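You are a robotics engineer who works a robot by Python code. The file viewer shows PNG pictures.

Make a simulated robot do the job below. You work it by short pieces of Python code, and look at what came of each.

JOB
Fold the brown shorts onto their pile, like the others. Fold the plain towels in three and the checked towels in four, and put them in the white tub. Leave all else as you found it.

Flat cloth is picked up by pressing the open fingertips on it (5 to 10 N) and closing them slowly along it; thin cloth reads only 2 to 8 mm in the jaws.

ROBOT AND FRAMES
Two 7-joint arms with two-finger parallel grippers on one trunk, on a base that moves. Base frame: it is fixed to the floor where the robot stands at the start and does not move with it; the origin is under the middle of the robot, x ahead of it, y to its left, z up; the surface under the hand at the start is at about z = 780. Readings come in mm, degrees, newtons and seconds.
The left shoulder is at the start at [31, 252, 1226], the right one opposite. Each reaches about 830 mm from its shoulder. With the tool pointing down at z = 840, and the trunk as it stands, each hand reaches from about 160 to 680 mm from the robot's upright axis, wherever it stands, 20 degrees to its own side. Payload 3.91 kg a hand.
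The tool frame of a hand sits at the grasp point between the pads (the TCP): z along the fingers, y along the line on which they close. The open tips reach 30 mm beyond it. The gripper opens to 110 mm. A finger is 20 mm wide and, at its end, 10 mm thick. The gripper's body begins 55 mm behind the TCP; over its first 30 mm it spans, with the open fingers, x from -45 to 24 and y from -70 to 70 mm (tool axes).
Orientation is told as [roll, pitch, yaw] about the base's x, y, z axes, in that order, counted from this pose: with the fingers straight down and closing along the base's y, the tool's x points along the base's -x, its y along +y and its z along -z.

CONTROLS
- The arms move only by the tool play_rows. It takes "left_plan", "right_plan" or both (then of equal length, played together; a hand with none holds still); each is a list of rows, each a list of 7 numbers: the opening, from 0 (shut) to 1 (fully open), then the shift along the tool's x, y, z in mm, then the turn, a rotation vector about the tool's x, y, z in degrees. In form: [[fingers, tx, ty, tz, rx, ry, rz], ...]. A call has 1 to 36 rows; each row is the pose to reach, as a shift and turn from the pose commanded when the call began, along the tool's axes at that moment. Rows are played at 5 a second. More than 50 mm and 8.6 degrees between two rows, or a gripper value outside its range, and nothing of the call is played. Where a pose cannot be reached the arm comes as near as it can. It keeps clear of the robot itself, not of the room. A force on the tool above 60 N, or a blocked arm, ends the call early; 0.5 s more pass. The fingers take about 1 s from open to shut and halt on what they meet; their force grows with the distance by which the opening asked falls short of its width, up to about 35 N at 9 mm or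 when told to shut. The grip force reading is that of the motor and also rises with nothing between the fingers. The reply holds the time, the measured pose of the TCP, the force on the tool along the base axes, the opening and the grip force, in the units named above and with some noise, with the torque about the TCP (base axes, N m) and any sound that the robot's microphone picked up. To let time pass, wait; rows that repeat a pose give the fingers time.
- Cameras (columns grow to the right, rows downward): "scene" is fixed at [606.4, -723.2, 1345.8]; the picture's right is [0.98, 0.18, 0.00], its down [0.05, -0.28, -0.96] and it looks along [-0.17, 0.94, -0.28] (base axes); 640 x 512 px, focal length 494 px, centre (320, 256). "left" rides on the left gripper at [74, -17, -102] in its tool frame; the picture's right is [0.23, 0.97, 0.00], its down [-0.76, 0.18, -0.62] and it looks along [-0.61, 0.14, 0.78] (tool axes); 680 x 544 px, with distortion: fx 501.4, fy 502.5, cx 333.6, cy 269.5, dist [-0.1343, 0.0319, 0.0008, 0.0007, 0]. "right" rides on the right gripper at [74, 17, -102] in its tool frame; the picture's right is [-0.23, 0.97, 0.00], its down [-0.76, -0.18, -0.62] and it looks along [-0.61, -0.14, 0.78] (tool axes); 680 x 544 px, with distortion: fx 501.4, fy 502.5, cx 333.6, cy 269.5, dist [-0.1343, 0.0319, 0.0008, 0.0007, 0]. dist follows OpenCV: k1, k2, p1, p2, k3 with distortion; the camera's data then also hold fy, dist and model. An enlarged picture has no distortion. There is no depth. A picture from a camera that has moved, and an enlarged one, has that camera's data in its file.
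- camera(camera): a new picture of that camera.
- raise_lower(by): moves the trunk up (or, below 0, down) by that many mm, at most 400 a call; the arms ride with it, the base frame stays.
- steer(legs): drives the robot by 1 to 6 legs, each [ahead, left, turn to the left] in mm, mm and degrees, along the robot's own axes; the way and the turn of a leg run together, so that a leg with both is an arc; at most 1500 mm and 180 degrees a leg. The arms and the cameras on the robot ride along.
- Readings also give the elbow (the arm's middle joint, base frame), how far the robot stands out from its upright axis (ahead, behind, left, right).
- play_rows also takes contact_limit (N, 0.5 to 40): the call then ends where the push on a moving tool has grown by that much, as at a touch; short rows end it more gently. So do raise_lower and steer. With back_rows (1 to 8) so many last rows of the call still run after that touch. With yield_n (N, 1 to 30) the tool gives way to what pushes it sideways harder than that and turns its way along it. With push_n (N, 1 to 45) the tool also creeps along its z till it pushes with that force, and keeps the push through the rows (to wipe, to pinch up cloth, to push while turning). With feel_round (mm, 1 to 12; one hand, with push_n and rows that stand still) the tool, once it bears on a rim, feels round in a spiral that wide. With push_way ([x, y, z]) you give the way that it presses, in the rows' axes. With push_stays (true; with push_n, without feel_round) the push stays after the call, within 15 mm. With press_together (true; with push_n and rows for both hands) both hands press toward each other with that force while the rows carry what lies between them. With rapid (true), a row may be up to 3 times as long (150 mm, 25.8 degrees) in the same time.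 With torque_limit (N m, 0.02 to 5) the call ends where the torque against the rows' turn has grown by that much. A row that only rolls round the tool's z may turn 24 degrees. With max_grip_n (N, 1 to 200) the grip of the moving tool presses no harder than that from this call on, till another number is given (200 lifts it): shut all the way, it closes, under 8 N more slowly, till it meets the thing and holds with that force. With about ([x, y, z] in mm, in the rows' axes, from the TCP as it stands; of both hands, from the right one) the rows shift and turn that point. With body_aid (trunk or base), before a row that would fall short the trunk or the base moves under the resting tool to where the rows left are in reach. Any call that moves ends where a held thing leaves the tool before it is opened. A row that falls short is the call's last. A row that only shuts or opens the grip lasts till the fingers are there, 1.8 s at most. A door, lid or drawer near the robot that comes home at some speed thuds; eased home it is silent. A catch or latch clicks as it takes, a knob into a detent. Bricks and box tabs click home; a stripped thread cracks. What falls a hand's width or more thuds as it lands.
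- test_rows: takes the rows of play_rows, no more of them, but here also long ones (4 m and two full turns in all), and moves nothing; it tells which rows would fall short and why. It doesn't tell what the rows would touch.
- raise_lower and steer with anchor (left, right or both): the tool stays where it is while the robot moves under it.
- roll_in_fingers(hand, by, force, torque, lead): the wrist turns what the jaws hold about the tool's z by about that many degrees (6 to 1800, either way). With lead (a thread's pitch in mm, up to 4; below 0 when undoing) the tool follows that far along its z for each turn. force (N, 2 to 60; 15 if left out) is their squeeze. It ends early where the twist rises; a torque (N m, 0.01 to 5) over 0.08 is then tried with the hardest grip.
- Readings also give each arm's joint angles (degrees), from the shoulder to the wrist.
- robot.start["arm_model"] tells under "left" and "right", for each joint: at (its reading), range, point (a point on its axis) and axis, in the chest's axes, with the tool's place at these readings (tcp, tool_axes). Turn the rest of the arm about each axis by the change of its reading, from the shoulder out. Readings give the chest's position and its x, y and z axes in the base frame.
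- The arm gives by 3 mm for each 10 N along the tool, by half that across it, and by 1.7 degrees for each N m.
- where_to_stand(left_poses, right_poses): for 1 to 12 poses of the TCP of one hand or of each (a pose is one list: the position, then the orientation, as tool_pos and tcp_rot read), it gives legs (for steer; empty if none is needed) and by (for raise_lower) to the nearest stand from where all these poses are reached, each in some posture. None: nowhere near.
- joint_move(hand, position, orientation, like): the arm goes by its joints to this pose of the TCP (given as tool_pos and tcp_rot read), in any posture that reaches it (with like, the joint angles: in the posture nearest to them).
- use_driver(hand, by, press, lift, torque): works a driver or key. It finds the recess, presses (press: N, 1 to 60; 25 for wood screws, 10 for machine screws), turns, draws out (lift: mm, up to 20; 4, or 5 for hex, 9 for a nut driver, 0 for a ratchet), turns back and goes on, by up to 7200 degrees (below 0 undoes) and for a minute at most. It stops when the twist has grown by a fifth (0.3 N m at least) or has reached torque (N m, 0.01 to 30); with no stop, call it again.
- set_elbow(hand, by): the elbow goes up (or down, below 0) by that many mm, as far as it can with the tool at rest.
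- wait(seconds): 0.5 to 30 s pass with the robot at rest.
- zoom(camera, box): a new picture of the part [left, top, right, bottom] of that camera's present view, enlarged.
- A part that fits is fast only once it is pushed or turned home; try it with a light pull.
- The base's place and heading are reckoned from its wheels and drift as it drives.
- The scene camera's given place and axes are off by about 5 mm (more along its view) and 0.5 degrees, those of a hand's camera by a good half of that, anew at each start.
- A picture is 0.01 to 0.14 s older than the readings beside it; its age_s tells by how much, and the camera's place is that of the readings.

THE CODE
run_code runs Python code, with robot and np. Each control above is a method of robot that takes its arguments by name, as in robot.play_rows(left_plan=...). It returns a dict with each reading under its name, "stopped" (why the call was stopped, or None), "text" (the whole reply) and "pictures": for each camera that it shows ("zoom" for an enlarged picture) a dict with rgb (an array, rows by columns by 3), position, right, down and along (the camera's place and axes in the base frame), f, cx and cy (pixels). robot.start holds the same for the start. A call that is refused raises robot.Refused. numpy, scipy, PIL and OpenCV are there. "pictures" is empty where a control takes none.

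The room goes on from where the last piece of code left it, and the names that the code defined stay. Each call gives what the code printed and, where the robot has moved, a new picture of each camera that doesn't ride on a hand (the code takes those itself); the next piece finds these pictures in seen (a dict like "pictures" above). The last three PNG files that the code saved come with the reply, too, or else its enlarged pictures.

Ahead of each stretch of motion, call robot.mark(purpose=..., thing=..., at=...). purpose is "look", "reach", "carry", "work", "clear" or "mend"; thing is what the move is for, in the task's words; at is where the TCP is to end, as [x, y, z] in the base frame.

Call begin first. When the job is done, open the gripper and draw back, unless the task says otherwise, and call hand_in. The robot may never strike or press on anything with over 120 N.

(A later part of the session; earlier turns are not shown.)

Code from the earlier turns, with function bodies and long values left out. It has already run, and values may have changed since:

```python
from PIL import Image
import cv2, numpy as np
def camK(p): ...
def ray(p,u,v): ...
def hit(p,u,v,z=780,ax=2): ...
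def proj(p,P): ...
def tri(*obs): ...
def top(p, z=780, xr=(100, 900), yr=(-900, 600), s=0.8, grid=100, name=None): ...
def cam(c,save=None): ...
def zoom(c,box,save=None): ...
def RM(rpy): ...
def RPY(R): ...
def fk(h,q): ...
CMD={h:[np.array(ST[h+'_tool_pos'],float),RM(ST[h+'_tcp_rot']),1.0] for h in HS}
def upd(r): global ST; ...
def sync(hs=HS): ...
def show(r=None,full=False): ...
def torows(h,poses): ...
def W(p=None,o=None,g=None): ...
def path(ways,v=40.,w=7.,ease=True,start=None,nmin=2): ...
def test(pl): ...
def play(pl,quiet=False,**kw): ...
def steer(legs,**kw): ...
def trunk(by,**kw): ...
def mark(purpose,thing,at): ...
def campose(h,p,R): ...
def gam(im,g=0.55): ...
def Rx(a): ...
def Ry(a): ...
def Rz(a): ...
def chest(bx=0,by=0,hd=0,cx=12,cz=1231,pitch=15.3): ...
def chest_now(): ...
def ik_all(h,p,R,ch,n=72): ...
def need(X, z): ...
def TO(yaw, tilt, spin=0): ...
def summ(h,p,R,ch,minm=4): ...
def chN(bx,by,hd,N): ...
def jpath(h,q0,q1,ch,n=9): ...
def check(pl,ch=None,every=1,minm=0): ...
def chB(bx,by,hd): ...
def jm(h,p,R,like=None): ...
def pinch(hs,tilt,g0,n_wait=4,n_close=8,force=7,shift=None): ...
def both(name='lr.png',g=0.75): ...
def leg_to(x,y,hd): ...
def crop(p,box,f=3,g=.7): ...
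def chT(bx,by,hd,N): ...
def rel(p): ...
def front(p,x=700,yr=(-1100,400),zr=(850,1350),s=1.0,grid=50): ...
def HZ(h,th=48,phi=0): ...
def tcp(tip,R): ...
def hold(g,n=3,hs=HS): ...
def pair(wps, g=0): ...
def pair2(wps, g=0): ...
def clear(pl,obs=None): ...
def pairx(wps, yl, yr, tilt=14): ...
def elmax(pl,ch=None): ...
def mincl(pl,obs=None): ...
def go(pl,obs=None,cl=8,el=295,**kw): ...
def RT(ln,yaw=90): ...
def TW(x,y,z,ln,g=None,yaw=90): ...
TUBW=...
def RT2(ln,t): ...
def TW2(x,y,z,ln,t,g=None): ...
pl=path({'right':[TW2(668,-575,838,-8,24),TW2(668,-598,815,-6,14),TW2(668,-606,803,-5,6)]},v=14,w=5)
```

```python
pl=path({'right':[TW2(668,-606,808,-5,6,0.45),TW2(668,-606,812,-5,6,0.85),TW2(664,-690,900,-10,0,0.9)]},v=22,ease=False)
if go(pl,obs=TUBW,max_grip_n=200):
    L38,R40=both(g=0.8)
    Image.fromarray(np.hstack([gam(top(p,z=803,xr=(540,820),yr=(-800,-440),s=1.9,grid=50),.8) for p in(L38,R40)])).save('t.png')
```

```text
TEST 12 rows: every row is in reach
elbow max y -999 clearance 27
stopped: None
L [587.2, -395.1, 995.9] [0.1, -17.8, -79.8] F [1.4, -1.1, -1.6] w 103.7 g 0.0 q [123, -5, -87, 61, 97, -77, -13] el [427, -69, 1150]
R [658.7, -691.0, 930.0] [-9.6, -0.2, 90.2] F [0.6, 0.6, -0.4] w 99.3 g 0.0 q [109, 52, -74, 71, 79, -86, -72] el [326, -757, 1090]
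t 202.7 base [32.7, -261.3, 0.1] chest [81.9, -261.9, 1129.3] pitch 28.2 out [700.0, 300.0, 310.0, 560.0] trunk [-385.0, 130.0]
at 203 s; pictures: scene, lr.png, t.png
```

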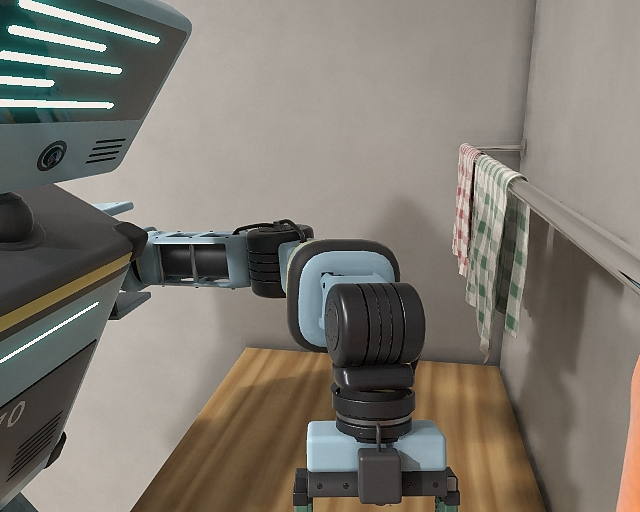

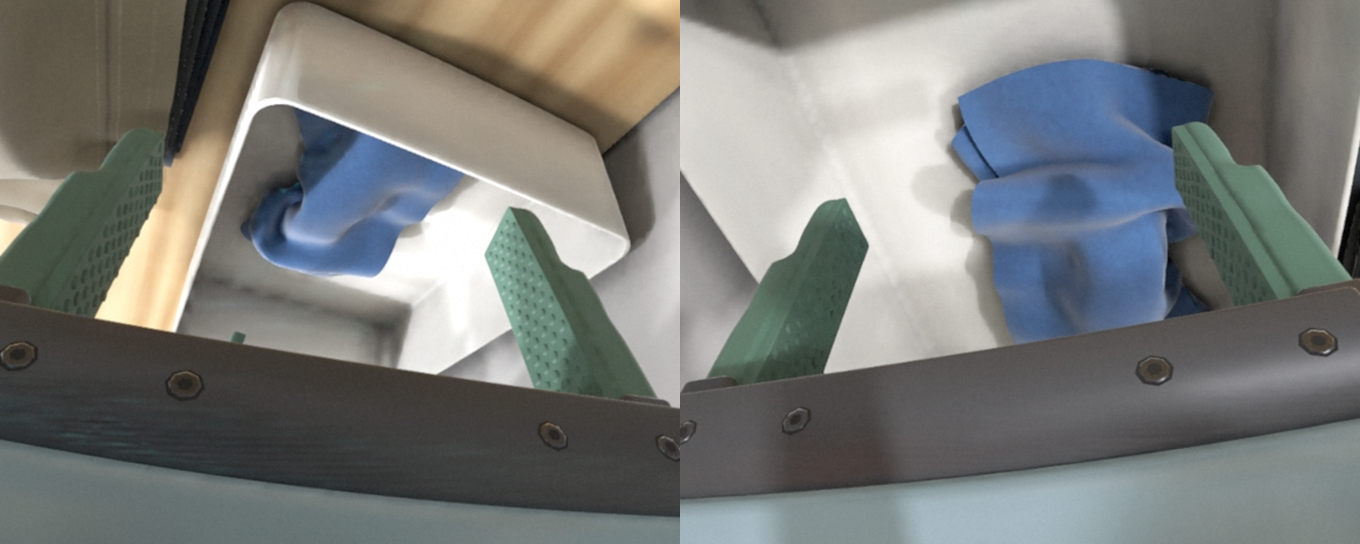

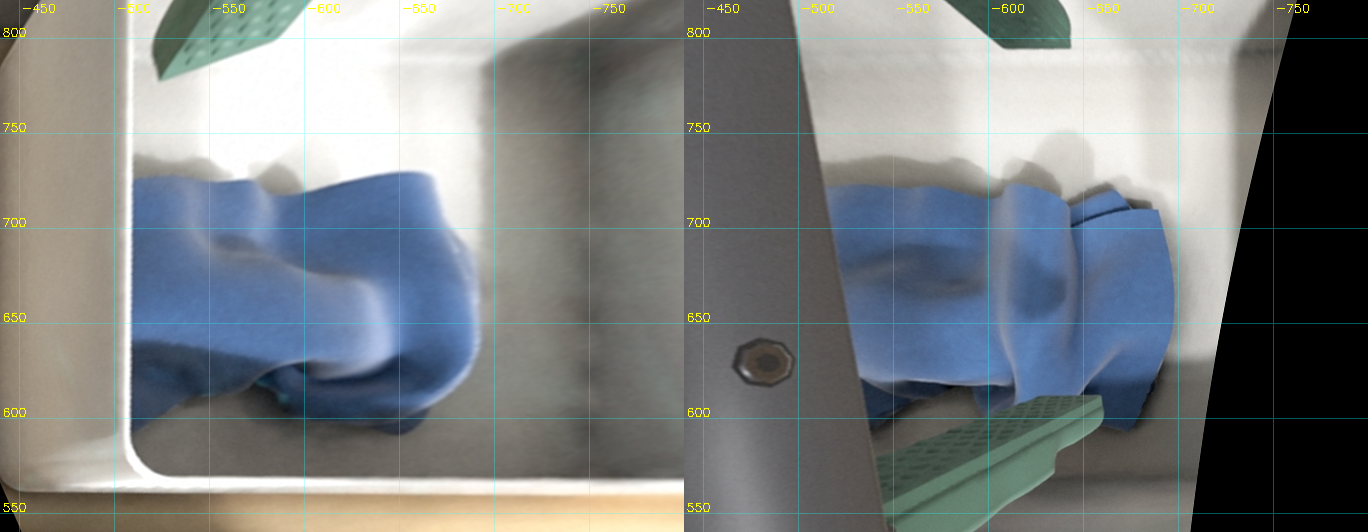

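```python
pl=path({'right':[TW2(655,-678,850,-3,0,0.6),TW2(655,-678,808,0,0,0.6)]},v=25)
if go(pl,obs=TUBW,quiet=True):
    p,R,g=CMD['right']
    rows=[(p,R,g)]*4+[(p+[3*(i+1)/8,-60*(i+1)/8,0],R,g+0.12*(i+1)/8) for i in range(8)]
    play({'right':rows},push_n=4)
    pl=path({'right':[TW2(660,-730,830,0,0,0.7),TW2(662,-705,900,-8,0,0.7)]},v=25)
    go(pl,obs=TUBW)
    L39,R41=both(g=0.8)
    Image.fromarray(np.hstack([gam(top(p,z=803,xr=(540,820),yr=(-800,-440),s=1.9,grid=50),.8) for p in(L39,R41)])).save('t.png')
```

```text
TEST 6 rows: every row is in reach
elbow max y -999 clearance 23
stopped: None
L [587.1, -395.2, 995.9] [0.1, -17.8, -79.8] F [1.1, -0.8, -1.1] w 103.7 g 0.0 q [123, -5, -87, 61, 97, -77, -13] el [427, -69, 1150]
R [657.6, -738.4, 816.3] [0.1, -0.1, 89.8] F [0.3, 0.8, 0.6] w 79.2 g 0.1 q [101, 43, -74, 46, 79, -84, -88] el [353, -719, 1048]
t 207.3 base [32.7, -261.3, 0.1] chest [81.7, -261.9, 1129.4] pitch 28.2 out [680.0, 300.0, 310.0, 570.0] trunk [-385.0, 130.0]
TEST 7 rows: every row is in reach
elbow max y -999 clearance 9
stopped: None
L [587.0, -395.3, 995.9] [0.1, -17.8, -79.8] F [1.1, -0.5, -1.4] w 103.7 g 0.1 q [123, -5, -87, 61, 97, -77, -13] el [427, -69, 1150]
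R [657.5, -704.9, 929.0] [-8.0, -0.2, 90.2] F [0.3, 0.6, -0.4] w 77.2 g 0.0 q [108, 51, -72, 68, 78, -89, -76] el [328, -755, 1088]
t 209.2 base [32.7, -261.3, 0.1] chest [81.7, -262.0, 1130.0] pitch 28.2 out [680.0, 300.0, 310.0, 560.0] trunk [-385.0, 130.0]
at 209 s; pictures: scene, lr.png, t.png
```

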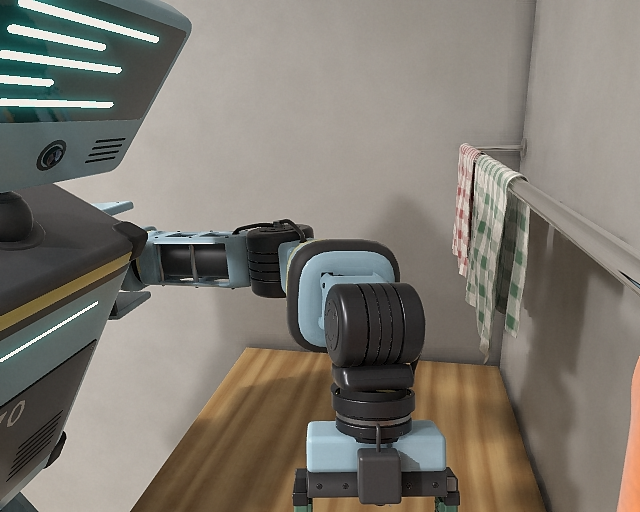

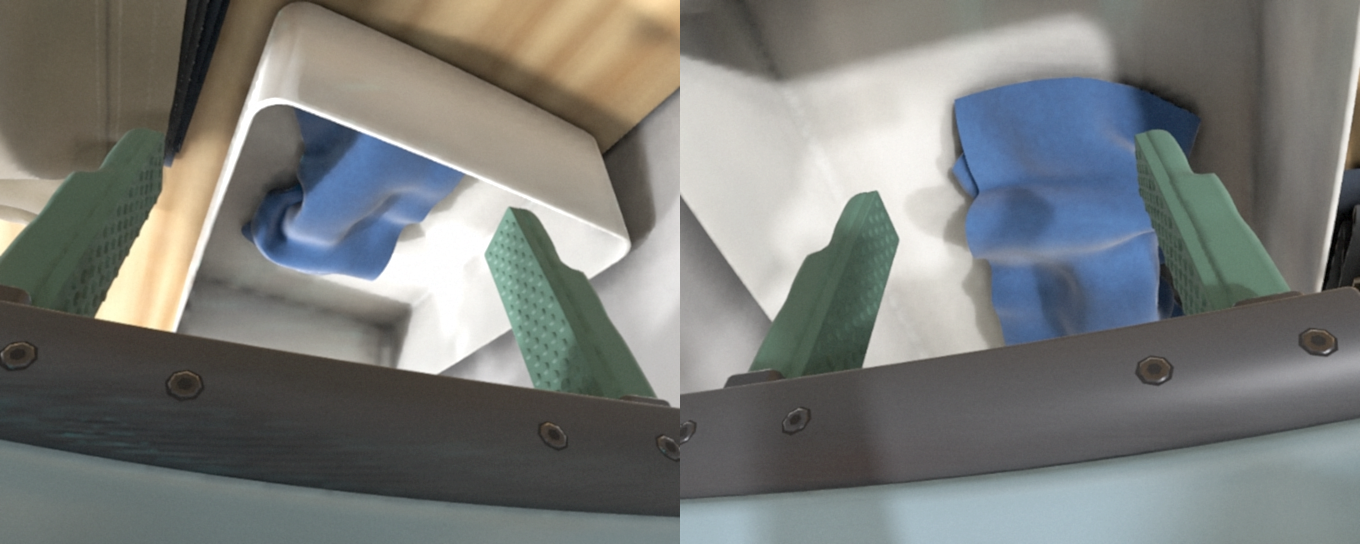

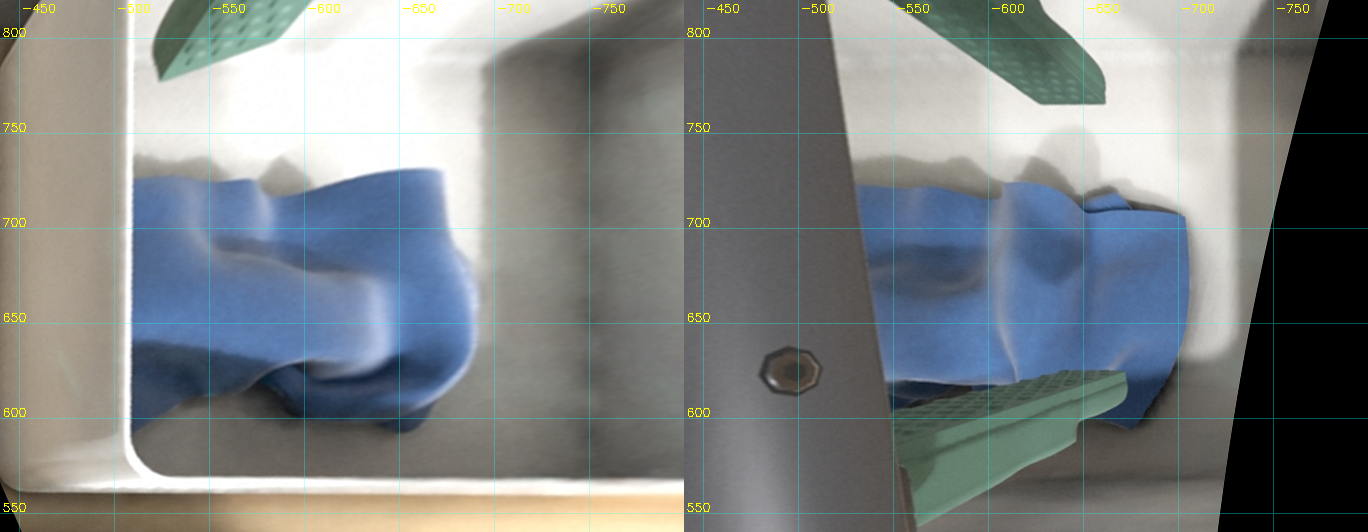

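```python
pl=path({'right':[TW2(655,-675,850,-3,0,0.55),TW2(655,-670,808,0,0,0.55)]},v=25)
if go(pl,obs=TUBW,quiet=True):
    p,R,g0=CMD['right']
    rows=[(p,R,g0)]*4+[(p,R,g0*(1-(i+1)/8)) for i in range(8)]+[(p,R,0)]*2
    play({'right':rows},push_n=8,max_grip_n=14)
    CMD['right'][1]=R
    pl=path({'right':[TW2(657,-675,840,-3,5,0),TW2(660,-685,915,-8,22,0)]},v=22)
    go(pl,obs=TUBW)
    L40,R42=both(g=0.8)
```

```text
TEST 7 rows: every row is in reach
elbow max y -999 clearance 23
stopped: None
L [586.3, -395.1, 996.2] [0.2, -17.9, -79.8] F [0.9, -0.8, -1.3] w 103.7 g 0.1 q [123, -5, -87, 61, 97, -77, -13] el [427, -69, 1150]
R [655.2, -669.6, 825.3] [0.0, -0.2, 90.1] F [-0.8, -0.1, 8.0] w 19.0 g 11.3 q [99, 43, -73, 58, 77, -86, -76] el [352, -718, 1043]
t 216.5 base [32.7, -261.3, 0.1] chest [81.0, -261.6, 1129.9] pitch 28.1 out [680.0, 300.0, 310.0, 520.0] trunk [-385.0, 130.0]
TEST 8 rows: every row is in reach
elbow max y -999 clearance 21
!! off right 4.7 0.2
stopped: None
L [586.9, -395.1, 995.7] [0.1, -17.8, -79.8] F [1.2, -0.9, -1.3] w 103.7 g 0.1 q [123, -5, -87, 61, 97, -77, -13] el [427, -69, 1150]
R [655.4, -696.7, 937.9] [-8.7, -21.9, 93.3] F [0.3, 0.3, -1.3] w 16.7 g 12.5 q [102, 51, -59, 58, 93, -90, -87] el [325, -755, 1071]
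t 218.7 base [32.7, -261.3, 0.1] chest [81.7, -261.8, 1129.9] pitch 28.2 out [680.0, 300.0, 310.0, 580.0] trunk [-385.0, 130.0]
at 219 s; pictures: scene, lr.png
```

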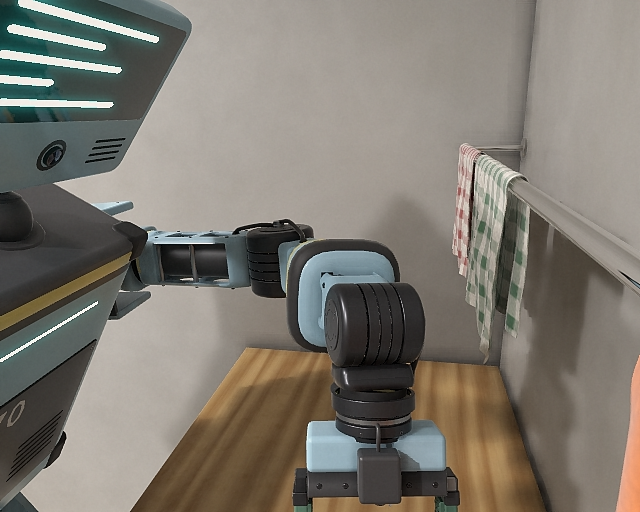

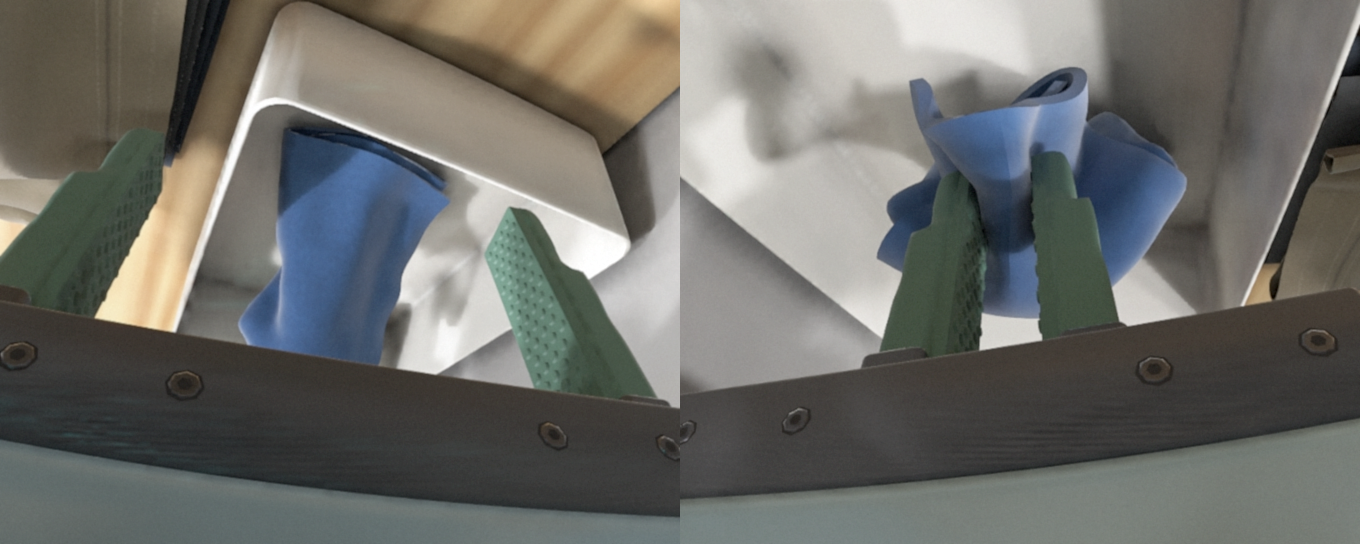

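```python
print(hit(L40,287,130,792),hit(L40,447,190,792),hit(L40,365,140,795))
pl=path({'right':[TW2(656,-668,965,-14,28,0),TW2(654,-615,985,-16,30,0)]},v=22)
if go(pl,obs=TUBW): L41,R43=both(g=0.8)
```

```text
[ 596.3 -539.1  792. ] [ 731.6 -540.4  792. ] [ 649.6 -520.7  795. ]
TEST 8 rows: every row is in reach
elbow max y -999 clearance 82
stopped: None
L [586.8, -395.2, 995.7] [0.1, -17.8, -79.8] F [1.2, -0.6, -1.7] w 103.7 g 0.0 q [123, -5, -87, 61, 97, -77, -14] el [427, -69, 1150]
R [647.6, -630.0, 1010.2] [-17.9, -28.8, 99.0] F [0.5, 0.5, -1.1] w 16.0 g 11.3 q [102, 54, -55, 74, 100, -86, -77] el [311, -769, 1080]
t 222.6 base [32.7, -261.3, 0.1] chest [81.5, -261.9, 1130.4] pitch 28.1 out [660.0, 300.0, 310.0, 580.0] trunk [-385.0, 130.0]
at 223 s; pictures: scene, lr.png
```

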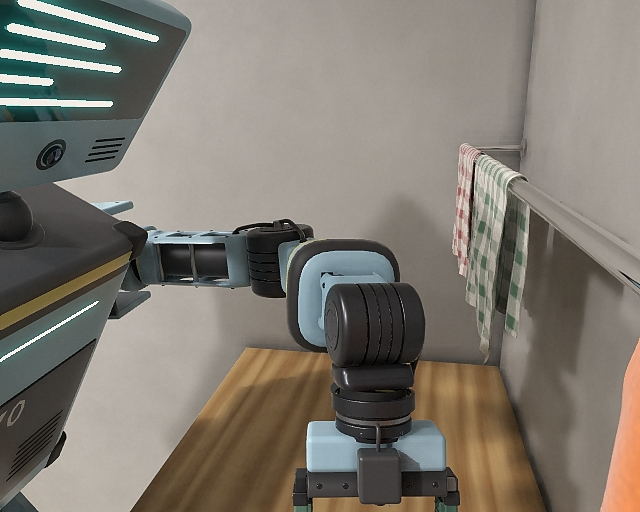

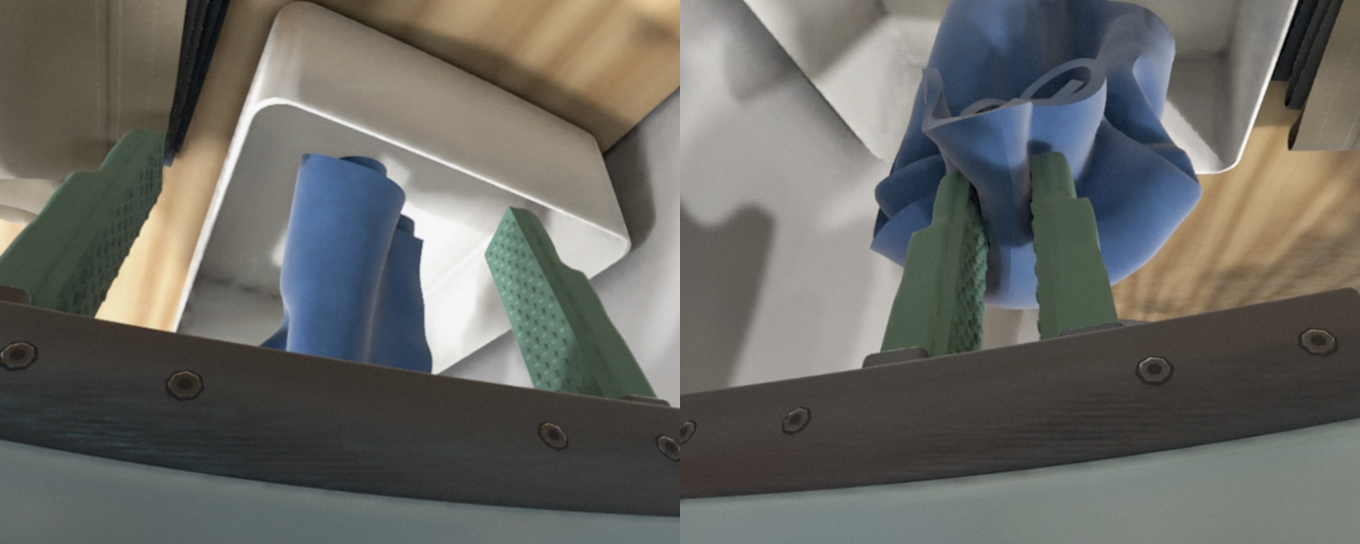

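```python
pl=path({'right':[TW2(648,-598,1012,-18,30,0),TW2(648,-530,1014,-18,30,0),TW2(650,-520,992,-17,30,0)]},v=20)
if go(pl,obs=TUBW):
    L42=cam('left')
    pl=path({'right':[TW2(654,-585,968,-14,30,0),TW2(660,-660,905,-10,26,0),TW2(664,-700,845,-5,14,0),TW2(665,-712,806,0,5,0)]},v=18)
    Image.fromarray(gam(L42['rgb'],.8)).save('l.png')
```

```text
TEST 9 rows: every row is in reach
elbow max y -999 clearance 125
stopped: None
L [586.8, -395.3, 995.7] [0.1, -17.8, -79.8] F [1.1, -0.9, -1.3] w 103.7 g 0.0 q [123, -5, -87, 61, 97, -77, -13] el [427, -69, 1150]
R [642.4, -534.7, 1016.4] [-19.7, -28.4, 99.7] F [0.2, 0.5, -1.0] w 16.0 g 11.5 q [103, 50, -57, 86, 96, -80, -62] el [329, -753, 1075]
t 229.5 base [32.7, -261.3, 0.1] chest [81.7, -261.9, 1129.6] pitch 28.2 out [660.0, 300.0, 310.0, 560.0] trunk [-385.0, 130.0]
at 230 s; pictures: scene, l.png
```

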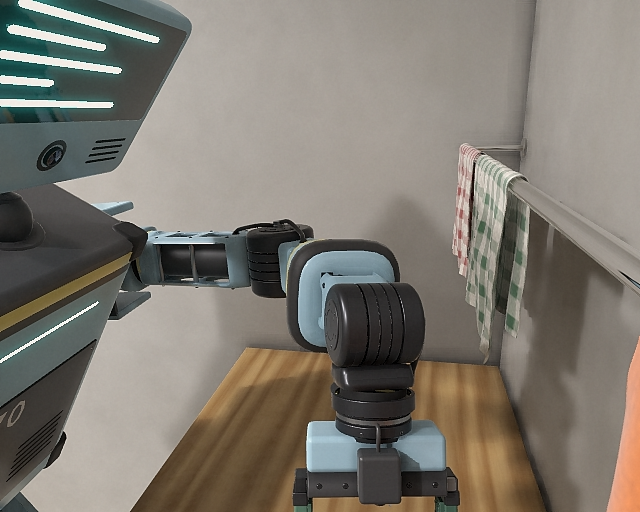

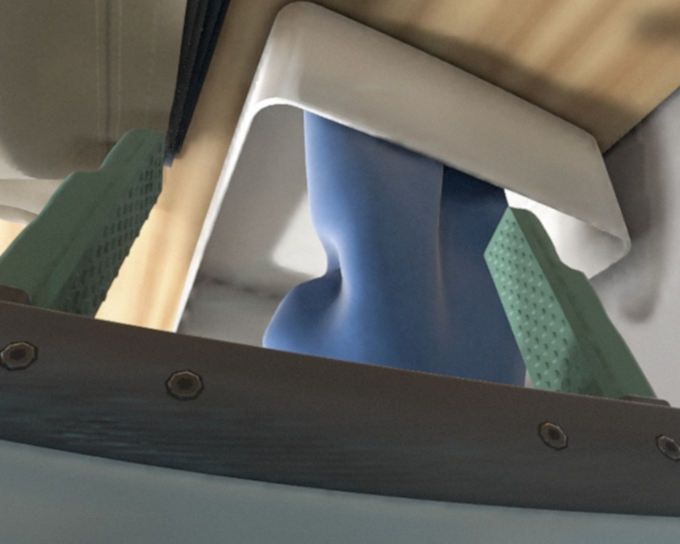

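```python
if go(pl,obs=TUBW): L43,R44=both(g=0.8)
```

```text
TEST 18 rows: every row is in reach
elbow max y -999 clearance 27
stopped: None
L [586.7, -395.2, 995.8] [0.1, -17.8, -79.8] F [1.0, -1.1, -1.4] w 103.7 g 0.1 q [123, -5, -87, 61, 97, -77, -13] el [427, -69, 1150]
R [665.2, -714.6, 836.7] [0.2, -4.9, 90.1] F [0.5, 0.3, 0.8] w 15.6 g 11.8 q [101, 41, -70, 45, 80, -87, -88] el [359, -712, 1050]
t 236.4 base [32.7, -261.3, 0.1] chest [81.4, -261.8, 1130.1] pitch 28.2 out [690.0, 300.0, 310.0, 560.0] trunk [-385.0, 130.0]
at 236 s; pictures: scene, lr.png
```

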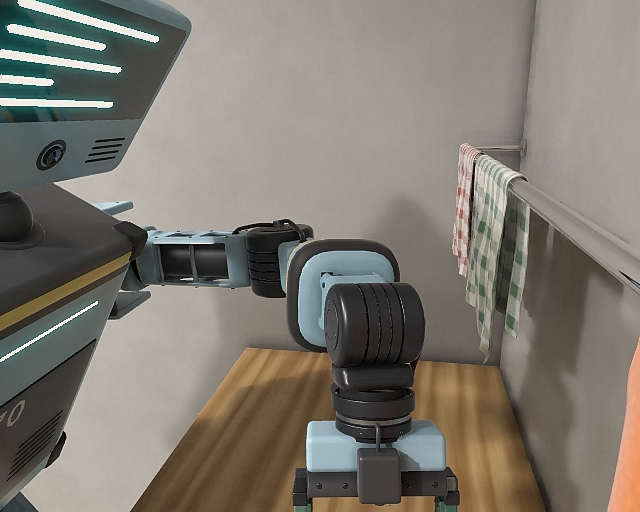

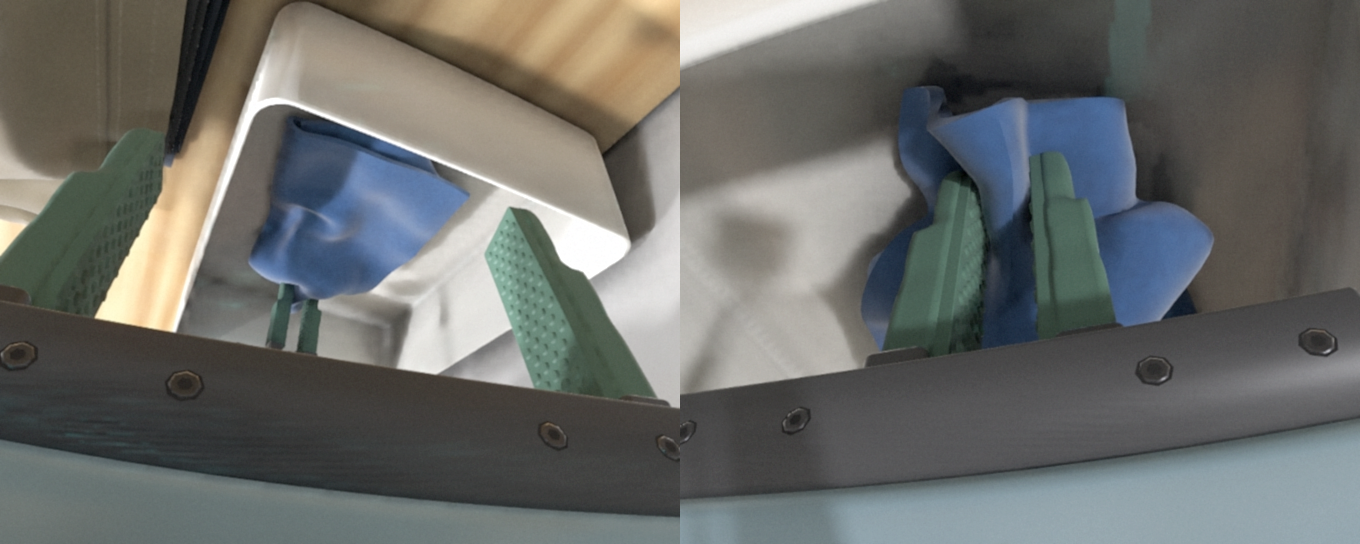

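```python
pl=path({'right':[TW2(665,-724,801,0,0,0)]},v=10)
go(pl,obs=TUBW,quiet=True)
p,R,g=CMD['right']
rows=[(p,R,0.15)]*2+[(p,R,0.15+0.55*(i+1)/8) for i in range(8)]
play({'right':rows},push_n=4,max_grip_n=200)
CMD['right'][1]=R
pl=path({'right':[TW2(665,-722,830,0,0,0.72),TW2(662,-705,915,-8,0,0.9)]},v=25)
go(pl,obs=TUBW,cl=3)
L44,R45=both(g=0.8)
Image.fromarray(np.hstack([gam(top(p,z=805,xr=(540,820),yr=(-800,-440),s=1.9,grid=50),.8) for p in(L44,R45)])).save('t.png')
```

```text
TEST 2 rows: every row is in reach
elbow max y -999 clearance 22
stopped: None
L [586.7, -395.2, 995.8] [0.1, -17.8, -79.8] F [1.3, -1.3, -1.4] w 103.7 g 0.0 q [123, -5, -87, 61, 97, -77, -13] el [427, -69, 1150]
R [665.5, -723.8, 827.3] [0.1, 0.1, 90.1] F [0.4, 0.5, 0.5] w 76.8 g 0.1 q [100, 41, -71, 46, 75, -86, -87] el [359, -711, 1047]
t 250.2 base [32.7, -261.3, 0.1] chest [81.5, -261.8, 1130.0] pitch 28.2 out [690.0, 300.0, 310.0, 560.0] trunk [-385.0, 130.0]
TEST 7 rows: every row is in reach
elbow max y -999 clearance 24
stopped: None
L [586.9, -395.1, 995.6] [0.1, -17.8, -79.8] F [0.9, -0.8, -1.6] w 103.7 g 0.2 q [123, -5, -87, 61, 97, -77, -13] el [427, -69, 1150]
R [658.3, -705.5, 945.1] [-7.7, 0.2, 90.1] F [0.4, 0.6, -0.4] w 98.6 g 0.0 q [106, 50, -66, 67, 75, -93, -76] el [332, -751, 1084]
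t 252.0 base [32.7, -261.3, 0.1] chest [81.7, -261.8, 1130.1] pitch 28.2 out [690.0, 300.0, 310.0, 560.0] trunk [-385.0, 130.0]
at 252 s; pictures: scene, lr.png, t.png
```

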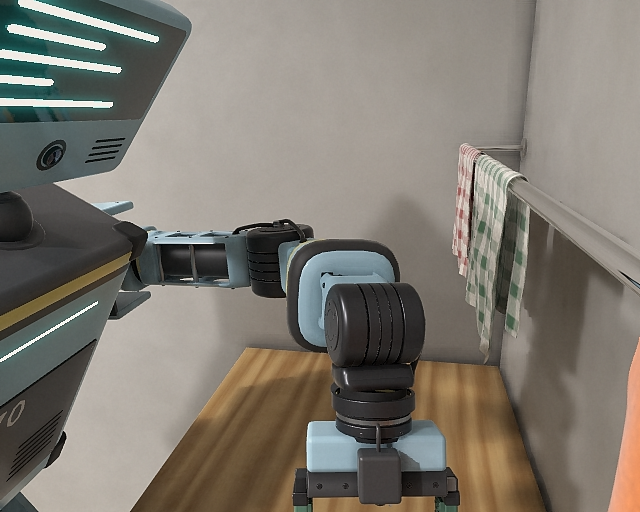

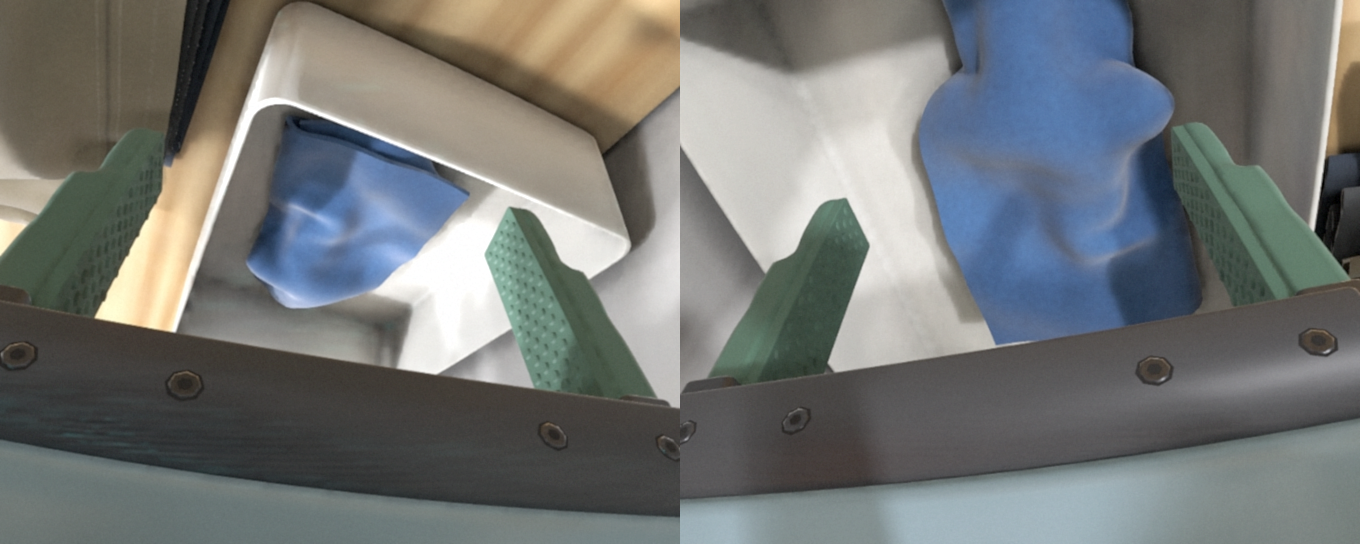

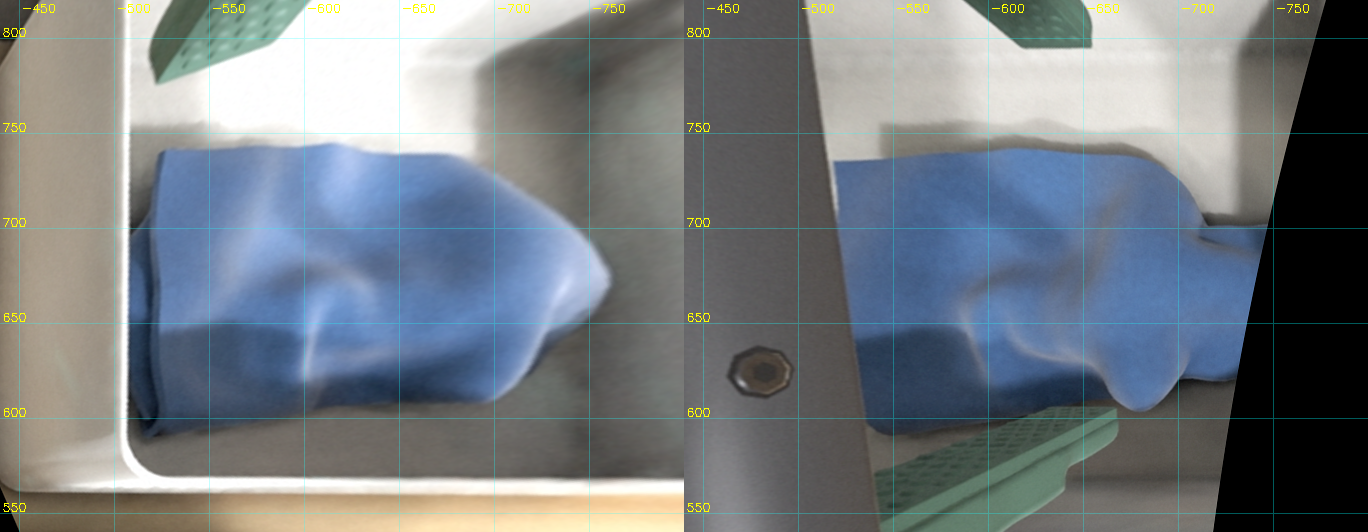

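```python
def TY(x,y,z,t,g=None,roll=0):
    R=Rx(np.radians(roll))@TO(0,t);return W(tcp([x,y,z],R),R,g)
pl=path({'right':[W(tcp([655,-600,900],TO(35,10)),TO(35,10),0.6),TY(670,-556,850,8,0.52),TY(670,-556,812,8,0.52)]},v=30)
if go(pl,obs=TUBW,quiet=True):
    p,R,g0=CMD['right']
    rows=[(p,R,g0)]*5+[(p+[0,-10*(i+1)/8,0],R,g0*(1-(i+1)/8)) for i in range(8)]+[(p+[0,-10,0],R,0)]*2
    play({'right':rows},push_n=8,push_way=(R.T@[0,0,-1]).tolist(),max_grip_n=14)
    CMD['right'][1]=R
    L45,R46=both(g=0.8)
```

```text
TEST 18 rows: every row is in reach
elbow max y -999 clearance 26
stopped: None
L [586.4, -395.0, 995.9] [0.1, -17.9, -79.8] F [1.1, -1.0, -1.0] w 103.7 g 0.1 q [123, -5, -87, 61, 97, -77, -13] el [427, -69, 1150]
R [665.1, -566.0, 826.6] [-0.2, -8.2, 0.1] F [0.6, 0.3, 7.1] w 18.0 g 8.9 q [94, 38, -67, 72, 66, -84, 30] el [359, -697, 1018]
t 260.1 base [32.7, -261.3, 0.1] chest [81.5, -261.5, 1129.4] pitch 28.2 out [670.0, 300.0, 310.0, 510.0] trunk [-385.0, 130.0]
at 260 s; pictures: scene, lr.png
```

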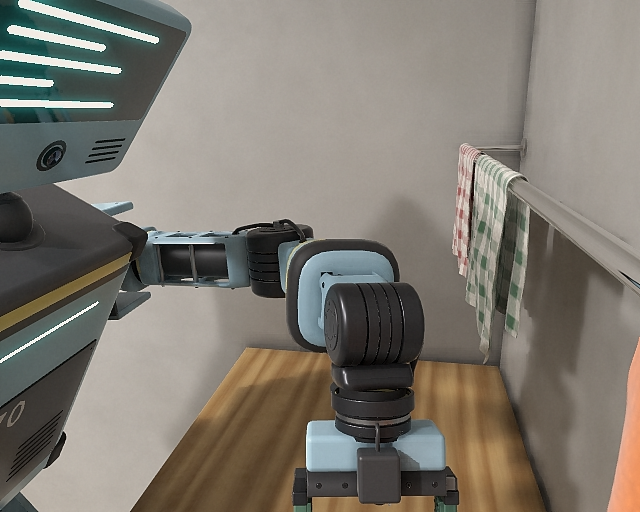

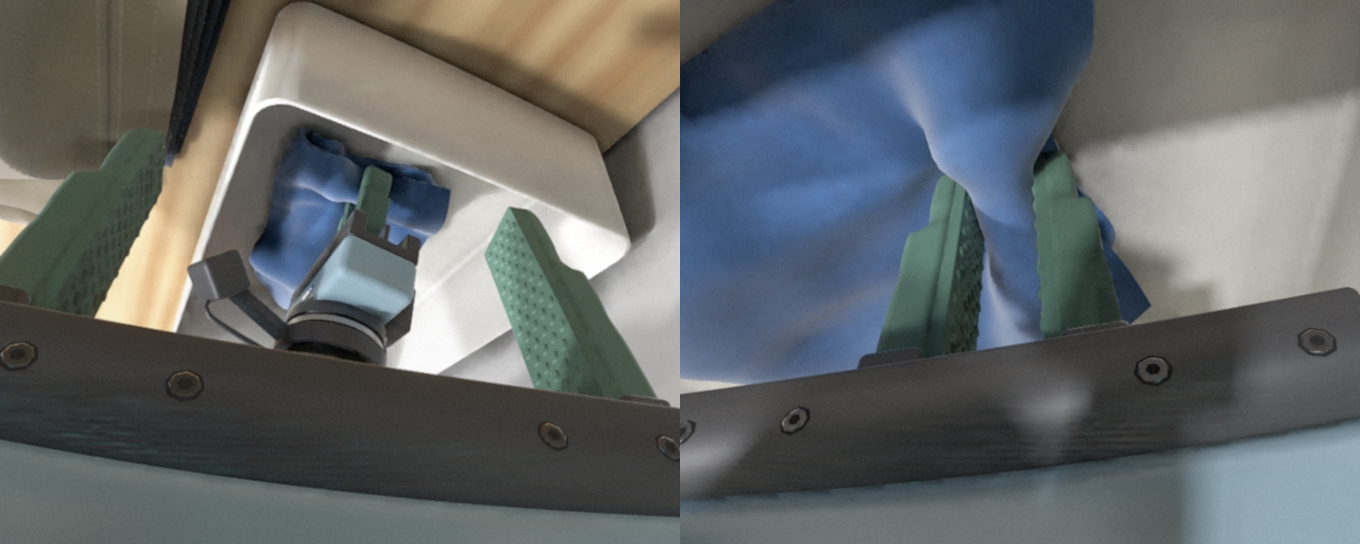

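```python
pl=path({'right':[TY(669,-590,850,10,0),TY(666,-660,950,18,0),TY(662,-715,1015,26,0)]},v=30)
if go(pl,obs=TUBW):
    L46,R47=both(g=0.8);Z=zoom('left',[180,180,480,400]);Image.fromarray(gam(Z['rgb'],.7)).save('z1.png')
```

```text
TEST 11 rows: every row is in reach
elbow max y -999 clearance 21
stopped: None
L [586.8, -395.2, 995.7] [0.1, -17.8, -79.8] F [1.2, -1.1, -1.4] w 103.7 g 0.0 q [123, -5, -87, 61, 97, -77, -14] el [427, -69, 1150]
R [649.4, -715.3, 1038.3] [0.0, -25.9, 0.4] F [0.2, 0.0, -0.7] w 15.6 g 12.6 q [105, 59, -55, 84, 72, -88, 18] el [289, -788, 1095]
t 262.9 base [32.7, -261.3, 0.1] chest [81.6, -262.0, 1130.5] pitch 28.1 out [640.0, 300.0, 310.0, 600.0] trunk [-385.0, 130.0]
at 264 s; pictures: scene, lr.png, z1.png
```

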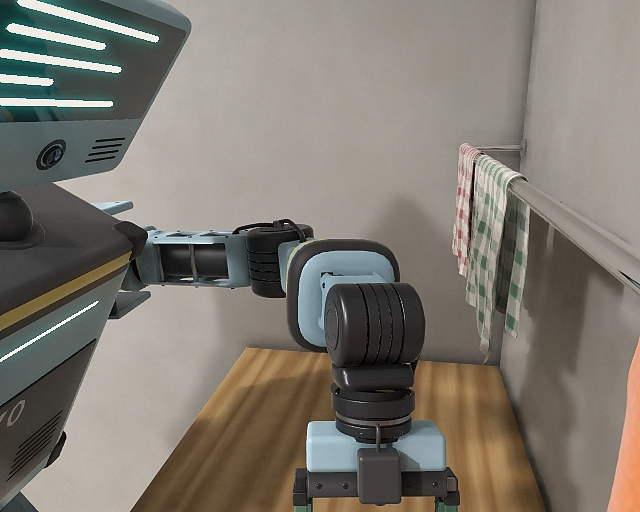

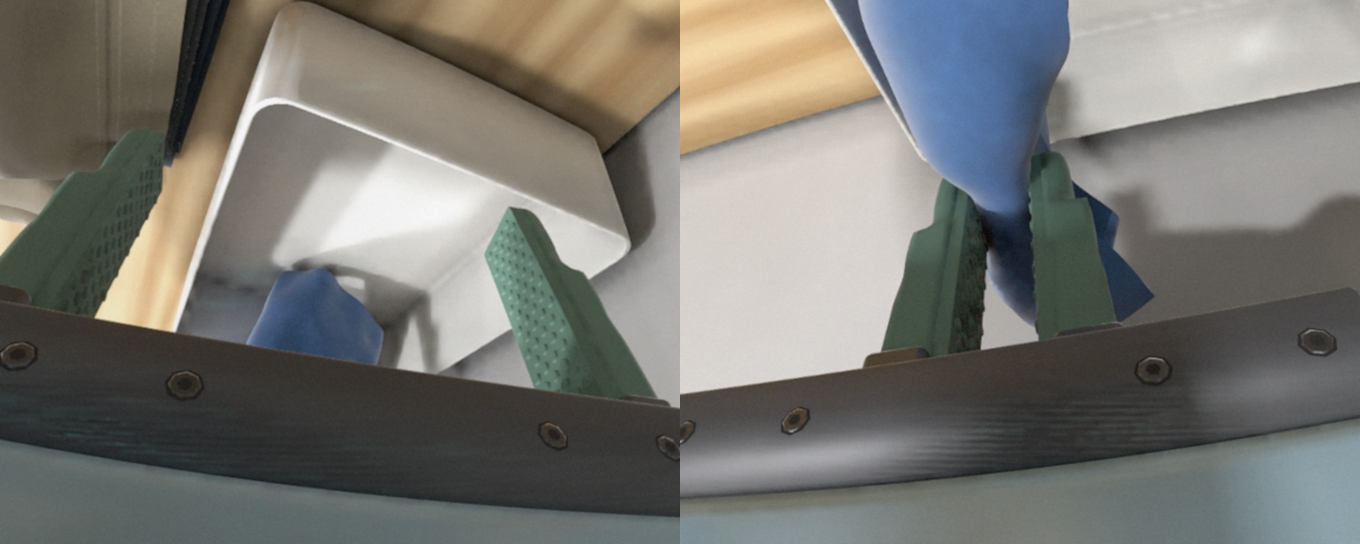

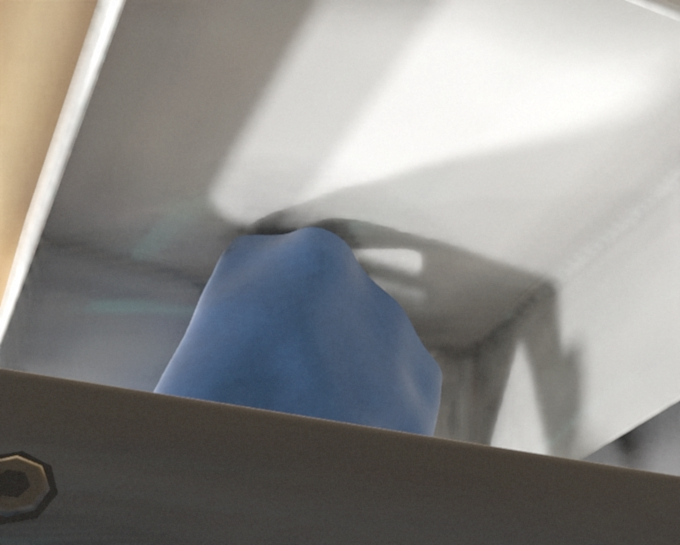

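```python
pl=path({'right':[TY(658,-690,1045,30,0)],'left':[W([583,-385,1000],TO(-80,27),0.95)]},v=30)
if go(pl,obs=TUBW):
    L47=cam('left','l.png');Z=zoom('left',[180,110,480,380]);Image.fromarray(gam(Z['rgb'],.7)).save('z1.png')
```

```text
TEST 2 rows: every row is in reach
elbow max y -24 clearance 96
!! off right 4.3 0.3
!! off left 4.2 0.4
stopped: None
L [584.7, -385.0, 996.2] [0.2, -26.9, -79.8] F [1.1, -1.1, -1.6] w 103.7 g 0.0 q [120, 3, -85, 72, 95, -69, -11] el [433, -25, 1135]
R [643.6, -690.2, 1066.7] [-0.1, -29.8, 0.3] F [0.4, 0.0, -0.7] w 15.6 g 11.9 q [108, 60, -56, 90, 71, -88, 24] el [286, -790, 1104]
t 266.6 base [32.7, -261.3, 0.1] chest [81.8, -262.0, 1130.1] pitch 28.2 out [640.0, 300.0, 310.0, 600.0] trunk [-385.0, 130.0]
at 267 s; pictures: scene, l.png, z1.png
```

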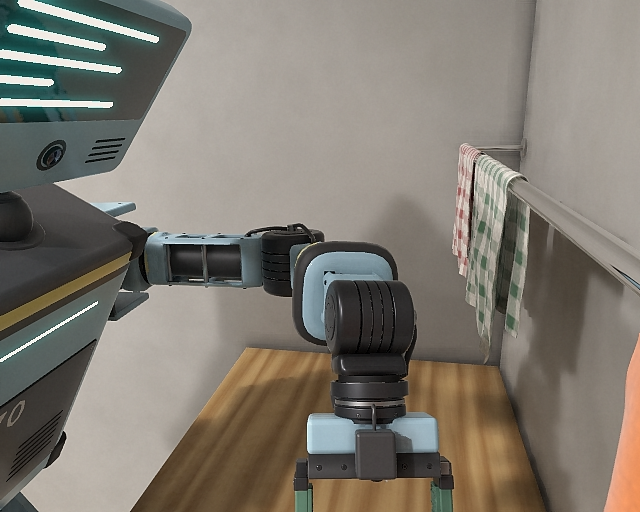

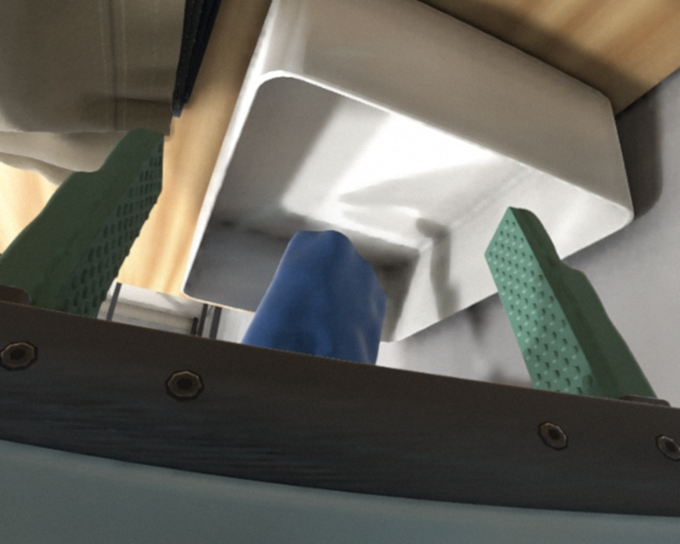

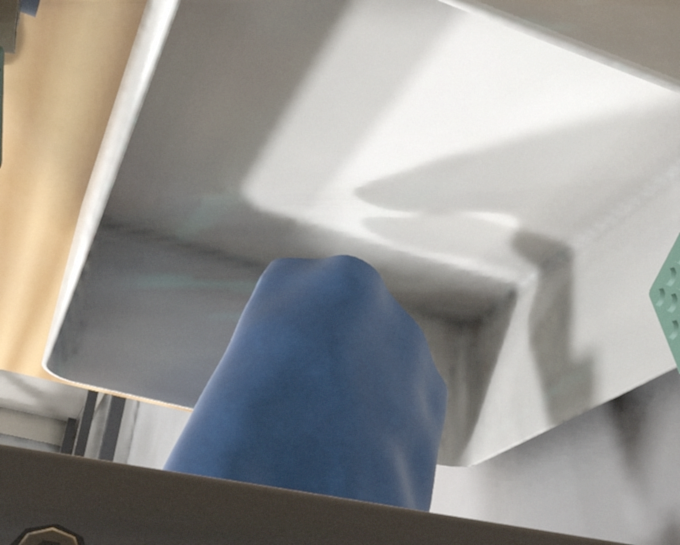

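```python
for y in(-670,-690,-710,-730): print(y,hit(L47,320,231,y,1),hit(L47,298,233,y,1),hit(L47,345,235,y,1),hit(L47,385,293,y,1),hit(L47,243,343,y,1),hit(L47,378,363,y,1))
print(hit(L46,320,268,792),hit(L46,283,271,792))
```

```text
-670 [ 667.8 -670.   825.9] [ 647.1 -670.   834.3] [ 693.  -670.   822.6] [ 738.7 -670.   871.2] [ 615.1 -670.   945.6] [ 736.2 -670.   938.9]
-690 [ 673.9 -690.   814.2] [ 652.2 -690.   823. ] [ 700.4 -690.   810.8] [ 748.5 -690.   861.8] [ 618.5 -690.   940. ] [ 745.8 -690.   933. ]
-710 [ 680.  -710.   802.5] [ 657.3 -710.   811.8] [ 707.8 -710.   798.9] [ 758.2 -710.   852.4] [ 622.  -710.   934.4] [ 755.4 -710.   927.1]
-730 [ 686.2 -730.   790.9] [ 662.3 -730.   800.5] [ 715.2 -730.   787.1] [ 768.  -730.   843.1] [ 625.4 -730.   928.9] [ 765.  -730.   921.2]
[ 682.3 -691.9  792. ] [ 650.9 -715.   792. ]
at 267 s; pictures: none, as the robot has not moved
```

```python
pl=path({'right':[TY(658,-745,1035,20,0),TY(660,-748,1008,17,0),TY(663,-690,985,15,0),TY(668,-610,915,11,0),TY(672,-548,840,8,0),TY(672,-535,808,8,0)],
         'left':[W([583,-385,1000],TO(-80,24))]*5+[W([583,-380,1000],TO(-80,16))]},v=22)
if go(pl,obs=TUBW):
    L48,R48=both(g=0.8)
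```

```text
TEST 20 rows: every row is in reach
elbow max y -26 clearance 17
stopped: None
L [582.1, -379.6, 1000.4] [-0.1, -16.0, -80.1] F [1.6, -1.2, -1.4] w 103.7 g 0.0 q [123, -3, -86, 64, 97, -80, -13] el [429, -57, 1153]
R [668.3, -534.7, 837.0] [-0.1, -8.0, 0.2] F [0.7, 0.1, -0.6] w 15.3 g 12.9 q [95, 35, -67, 72, 65, -86, 33] el [370, -681, 1019]
t 273.3 base [32.7, -261.3, 0.1] chest [81.4, -262.0, 1130.8] pitch 28.1 out [680.0, 300.0, 310.0, 490.0] trunk [-385.0, 130.0]
at 273 s; pictures: scene, lr.png
```

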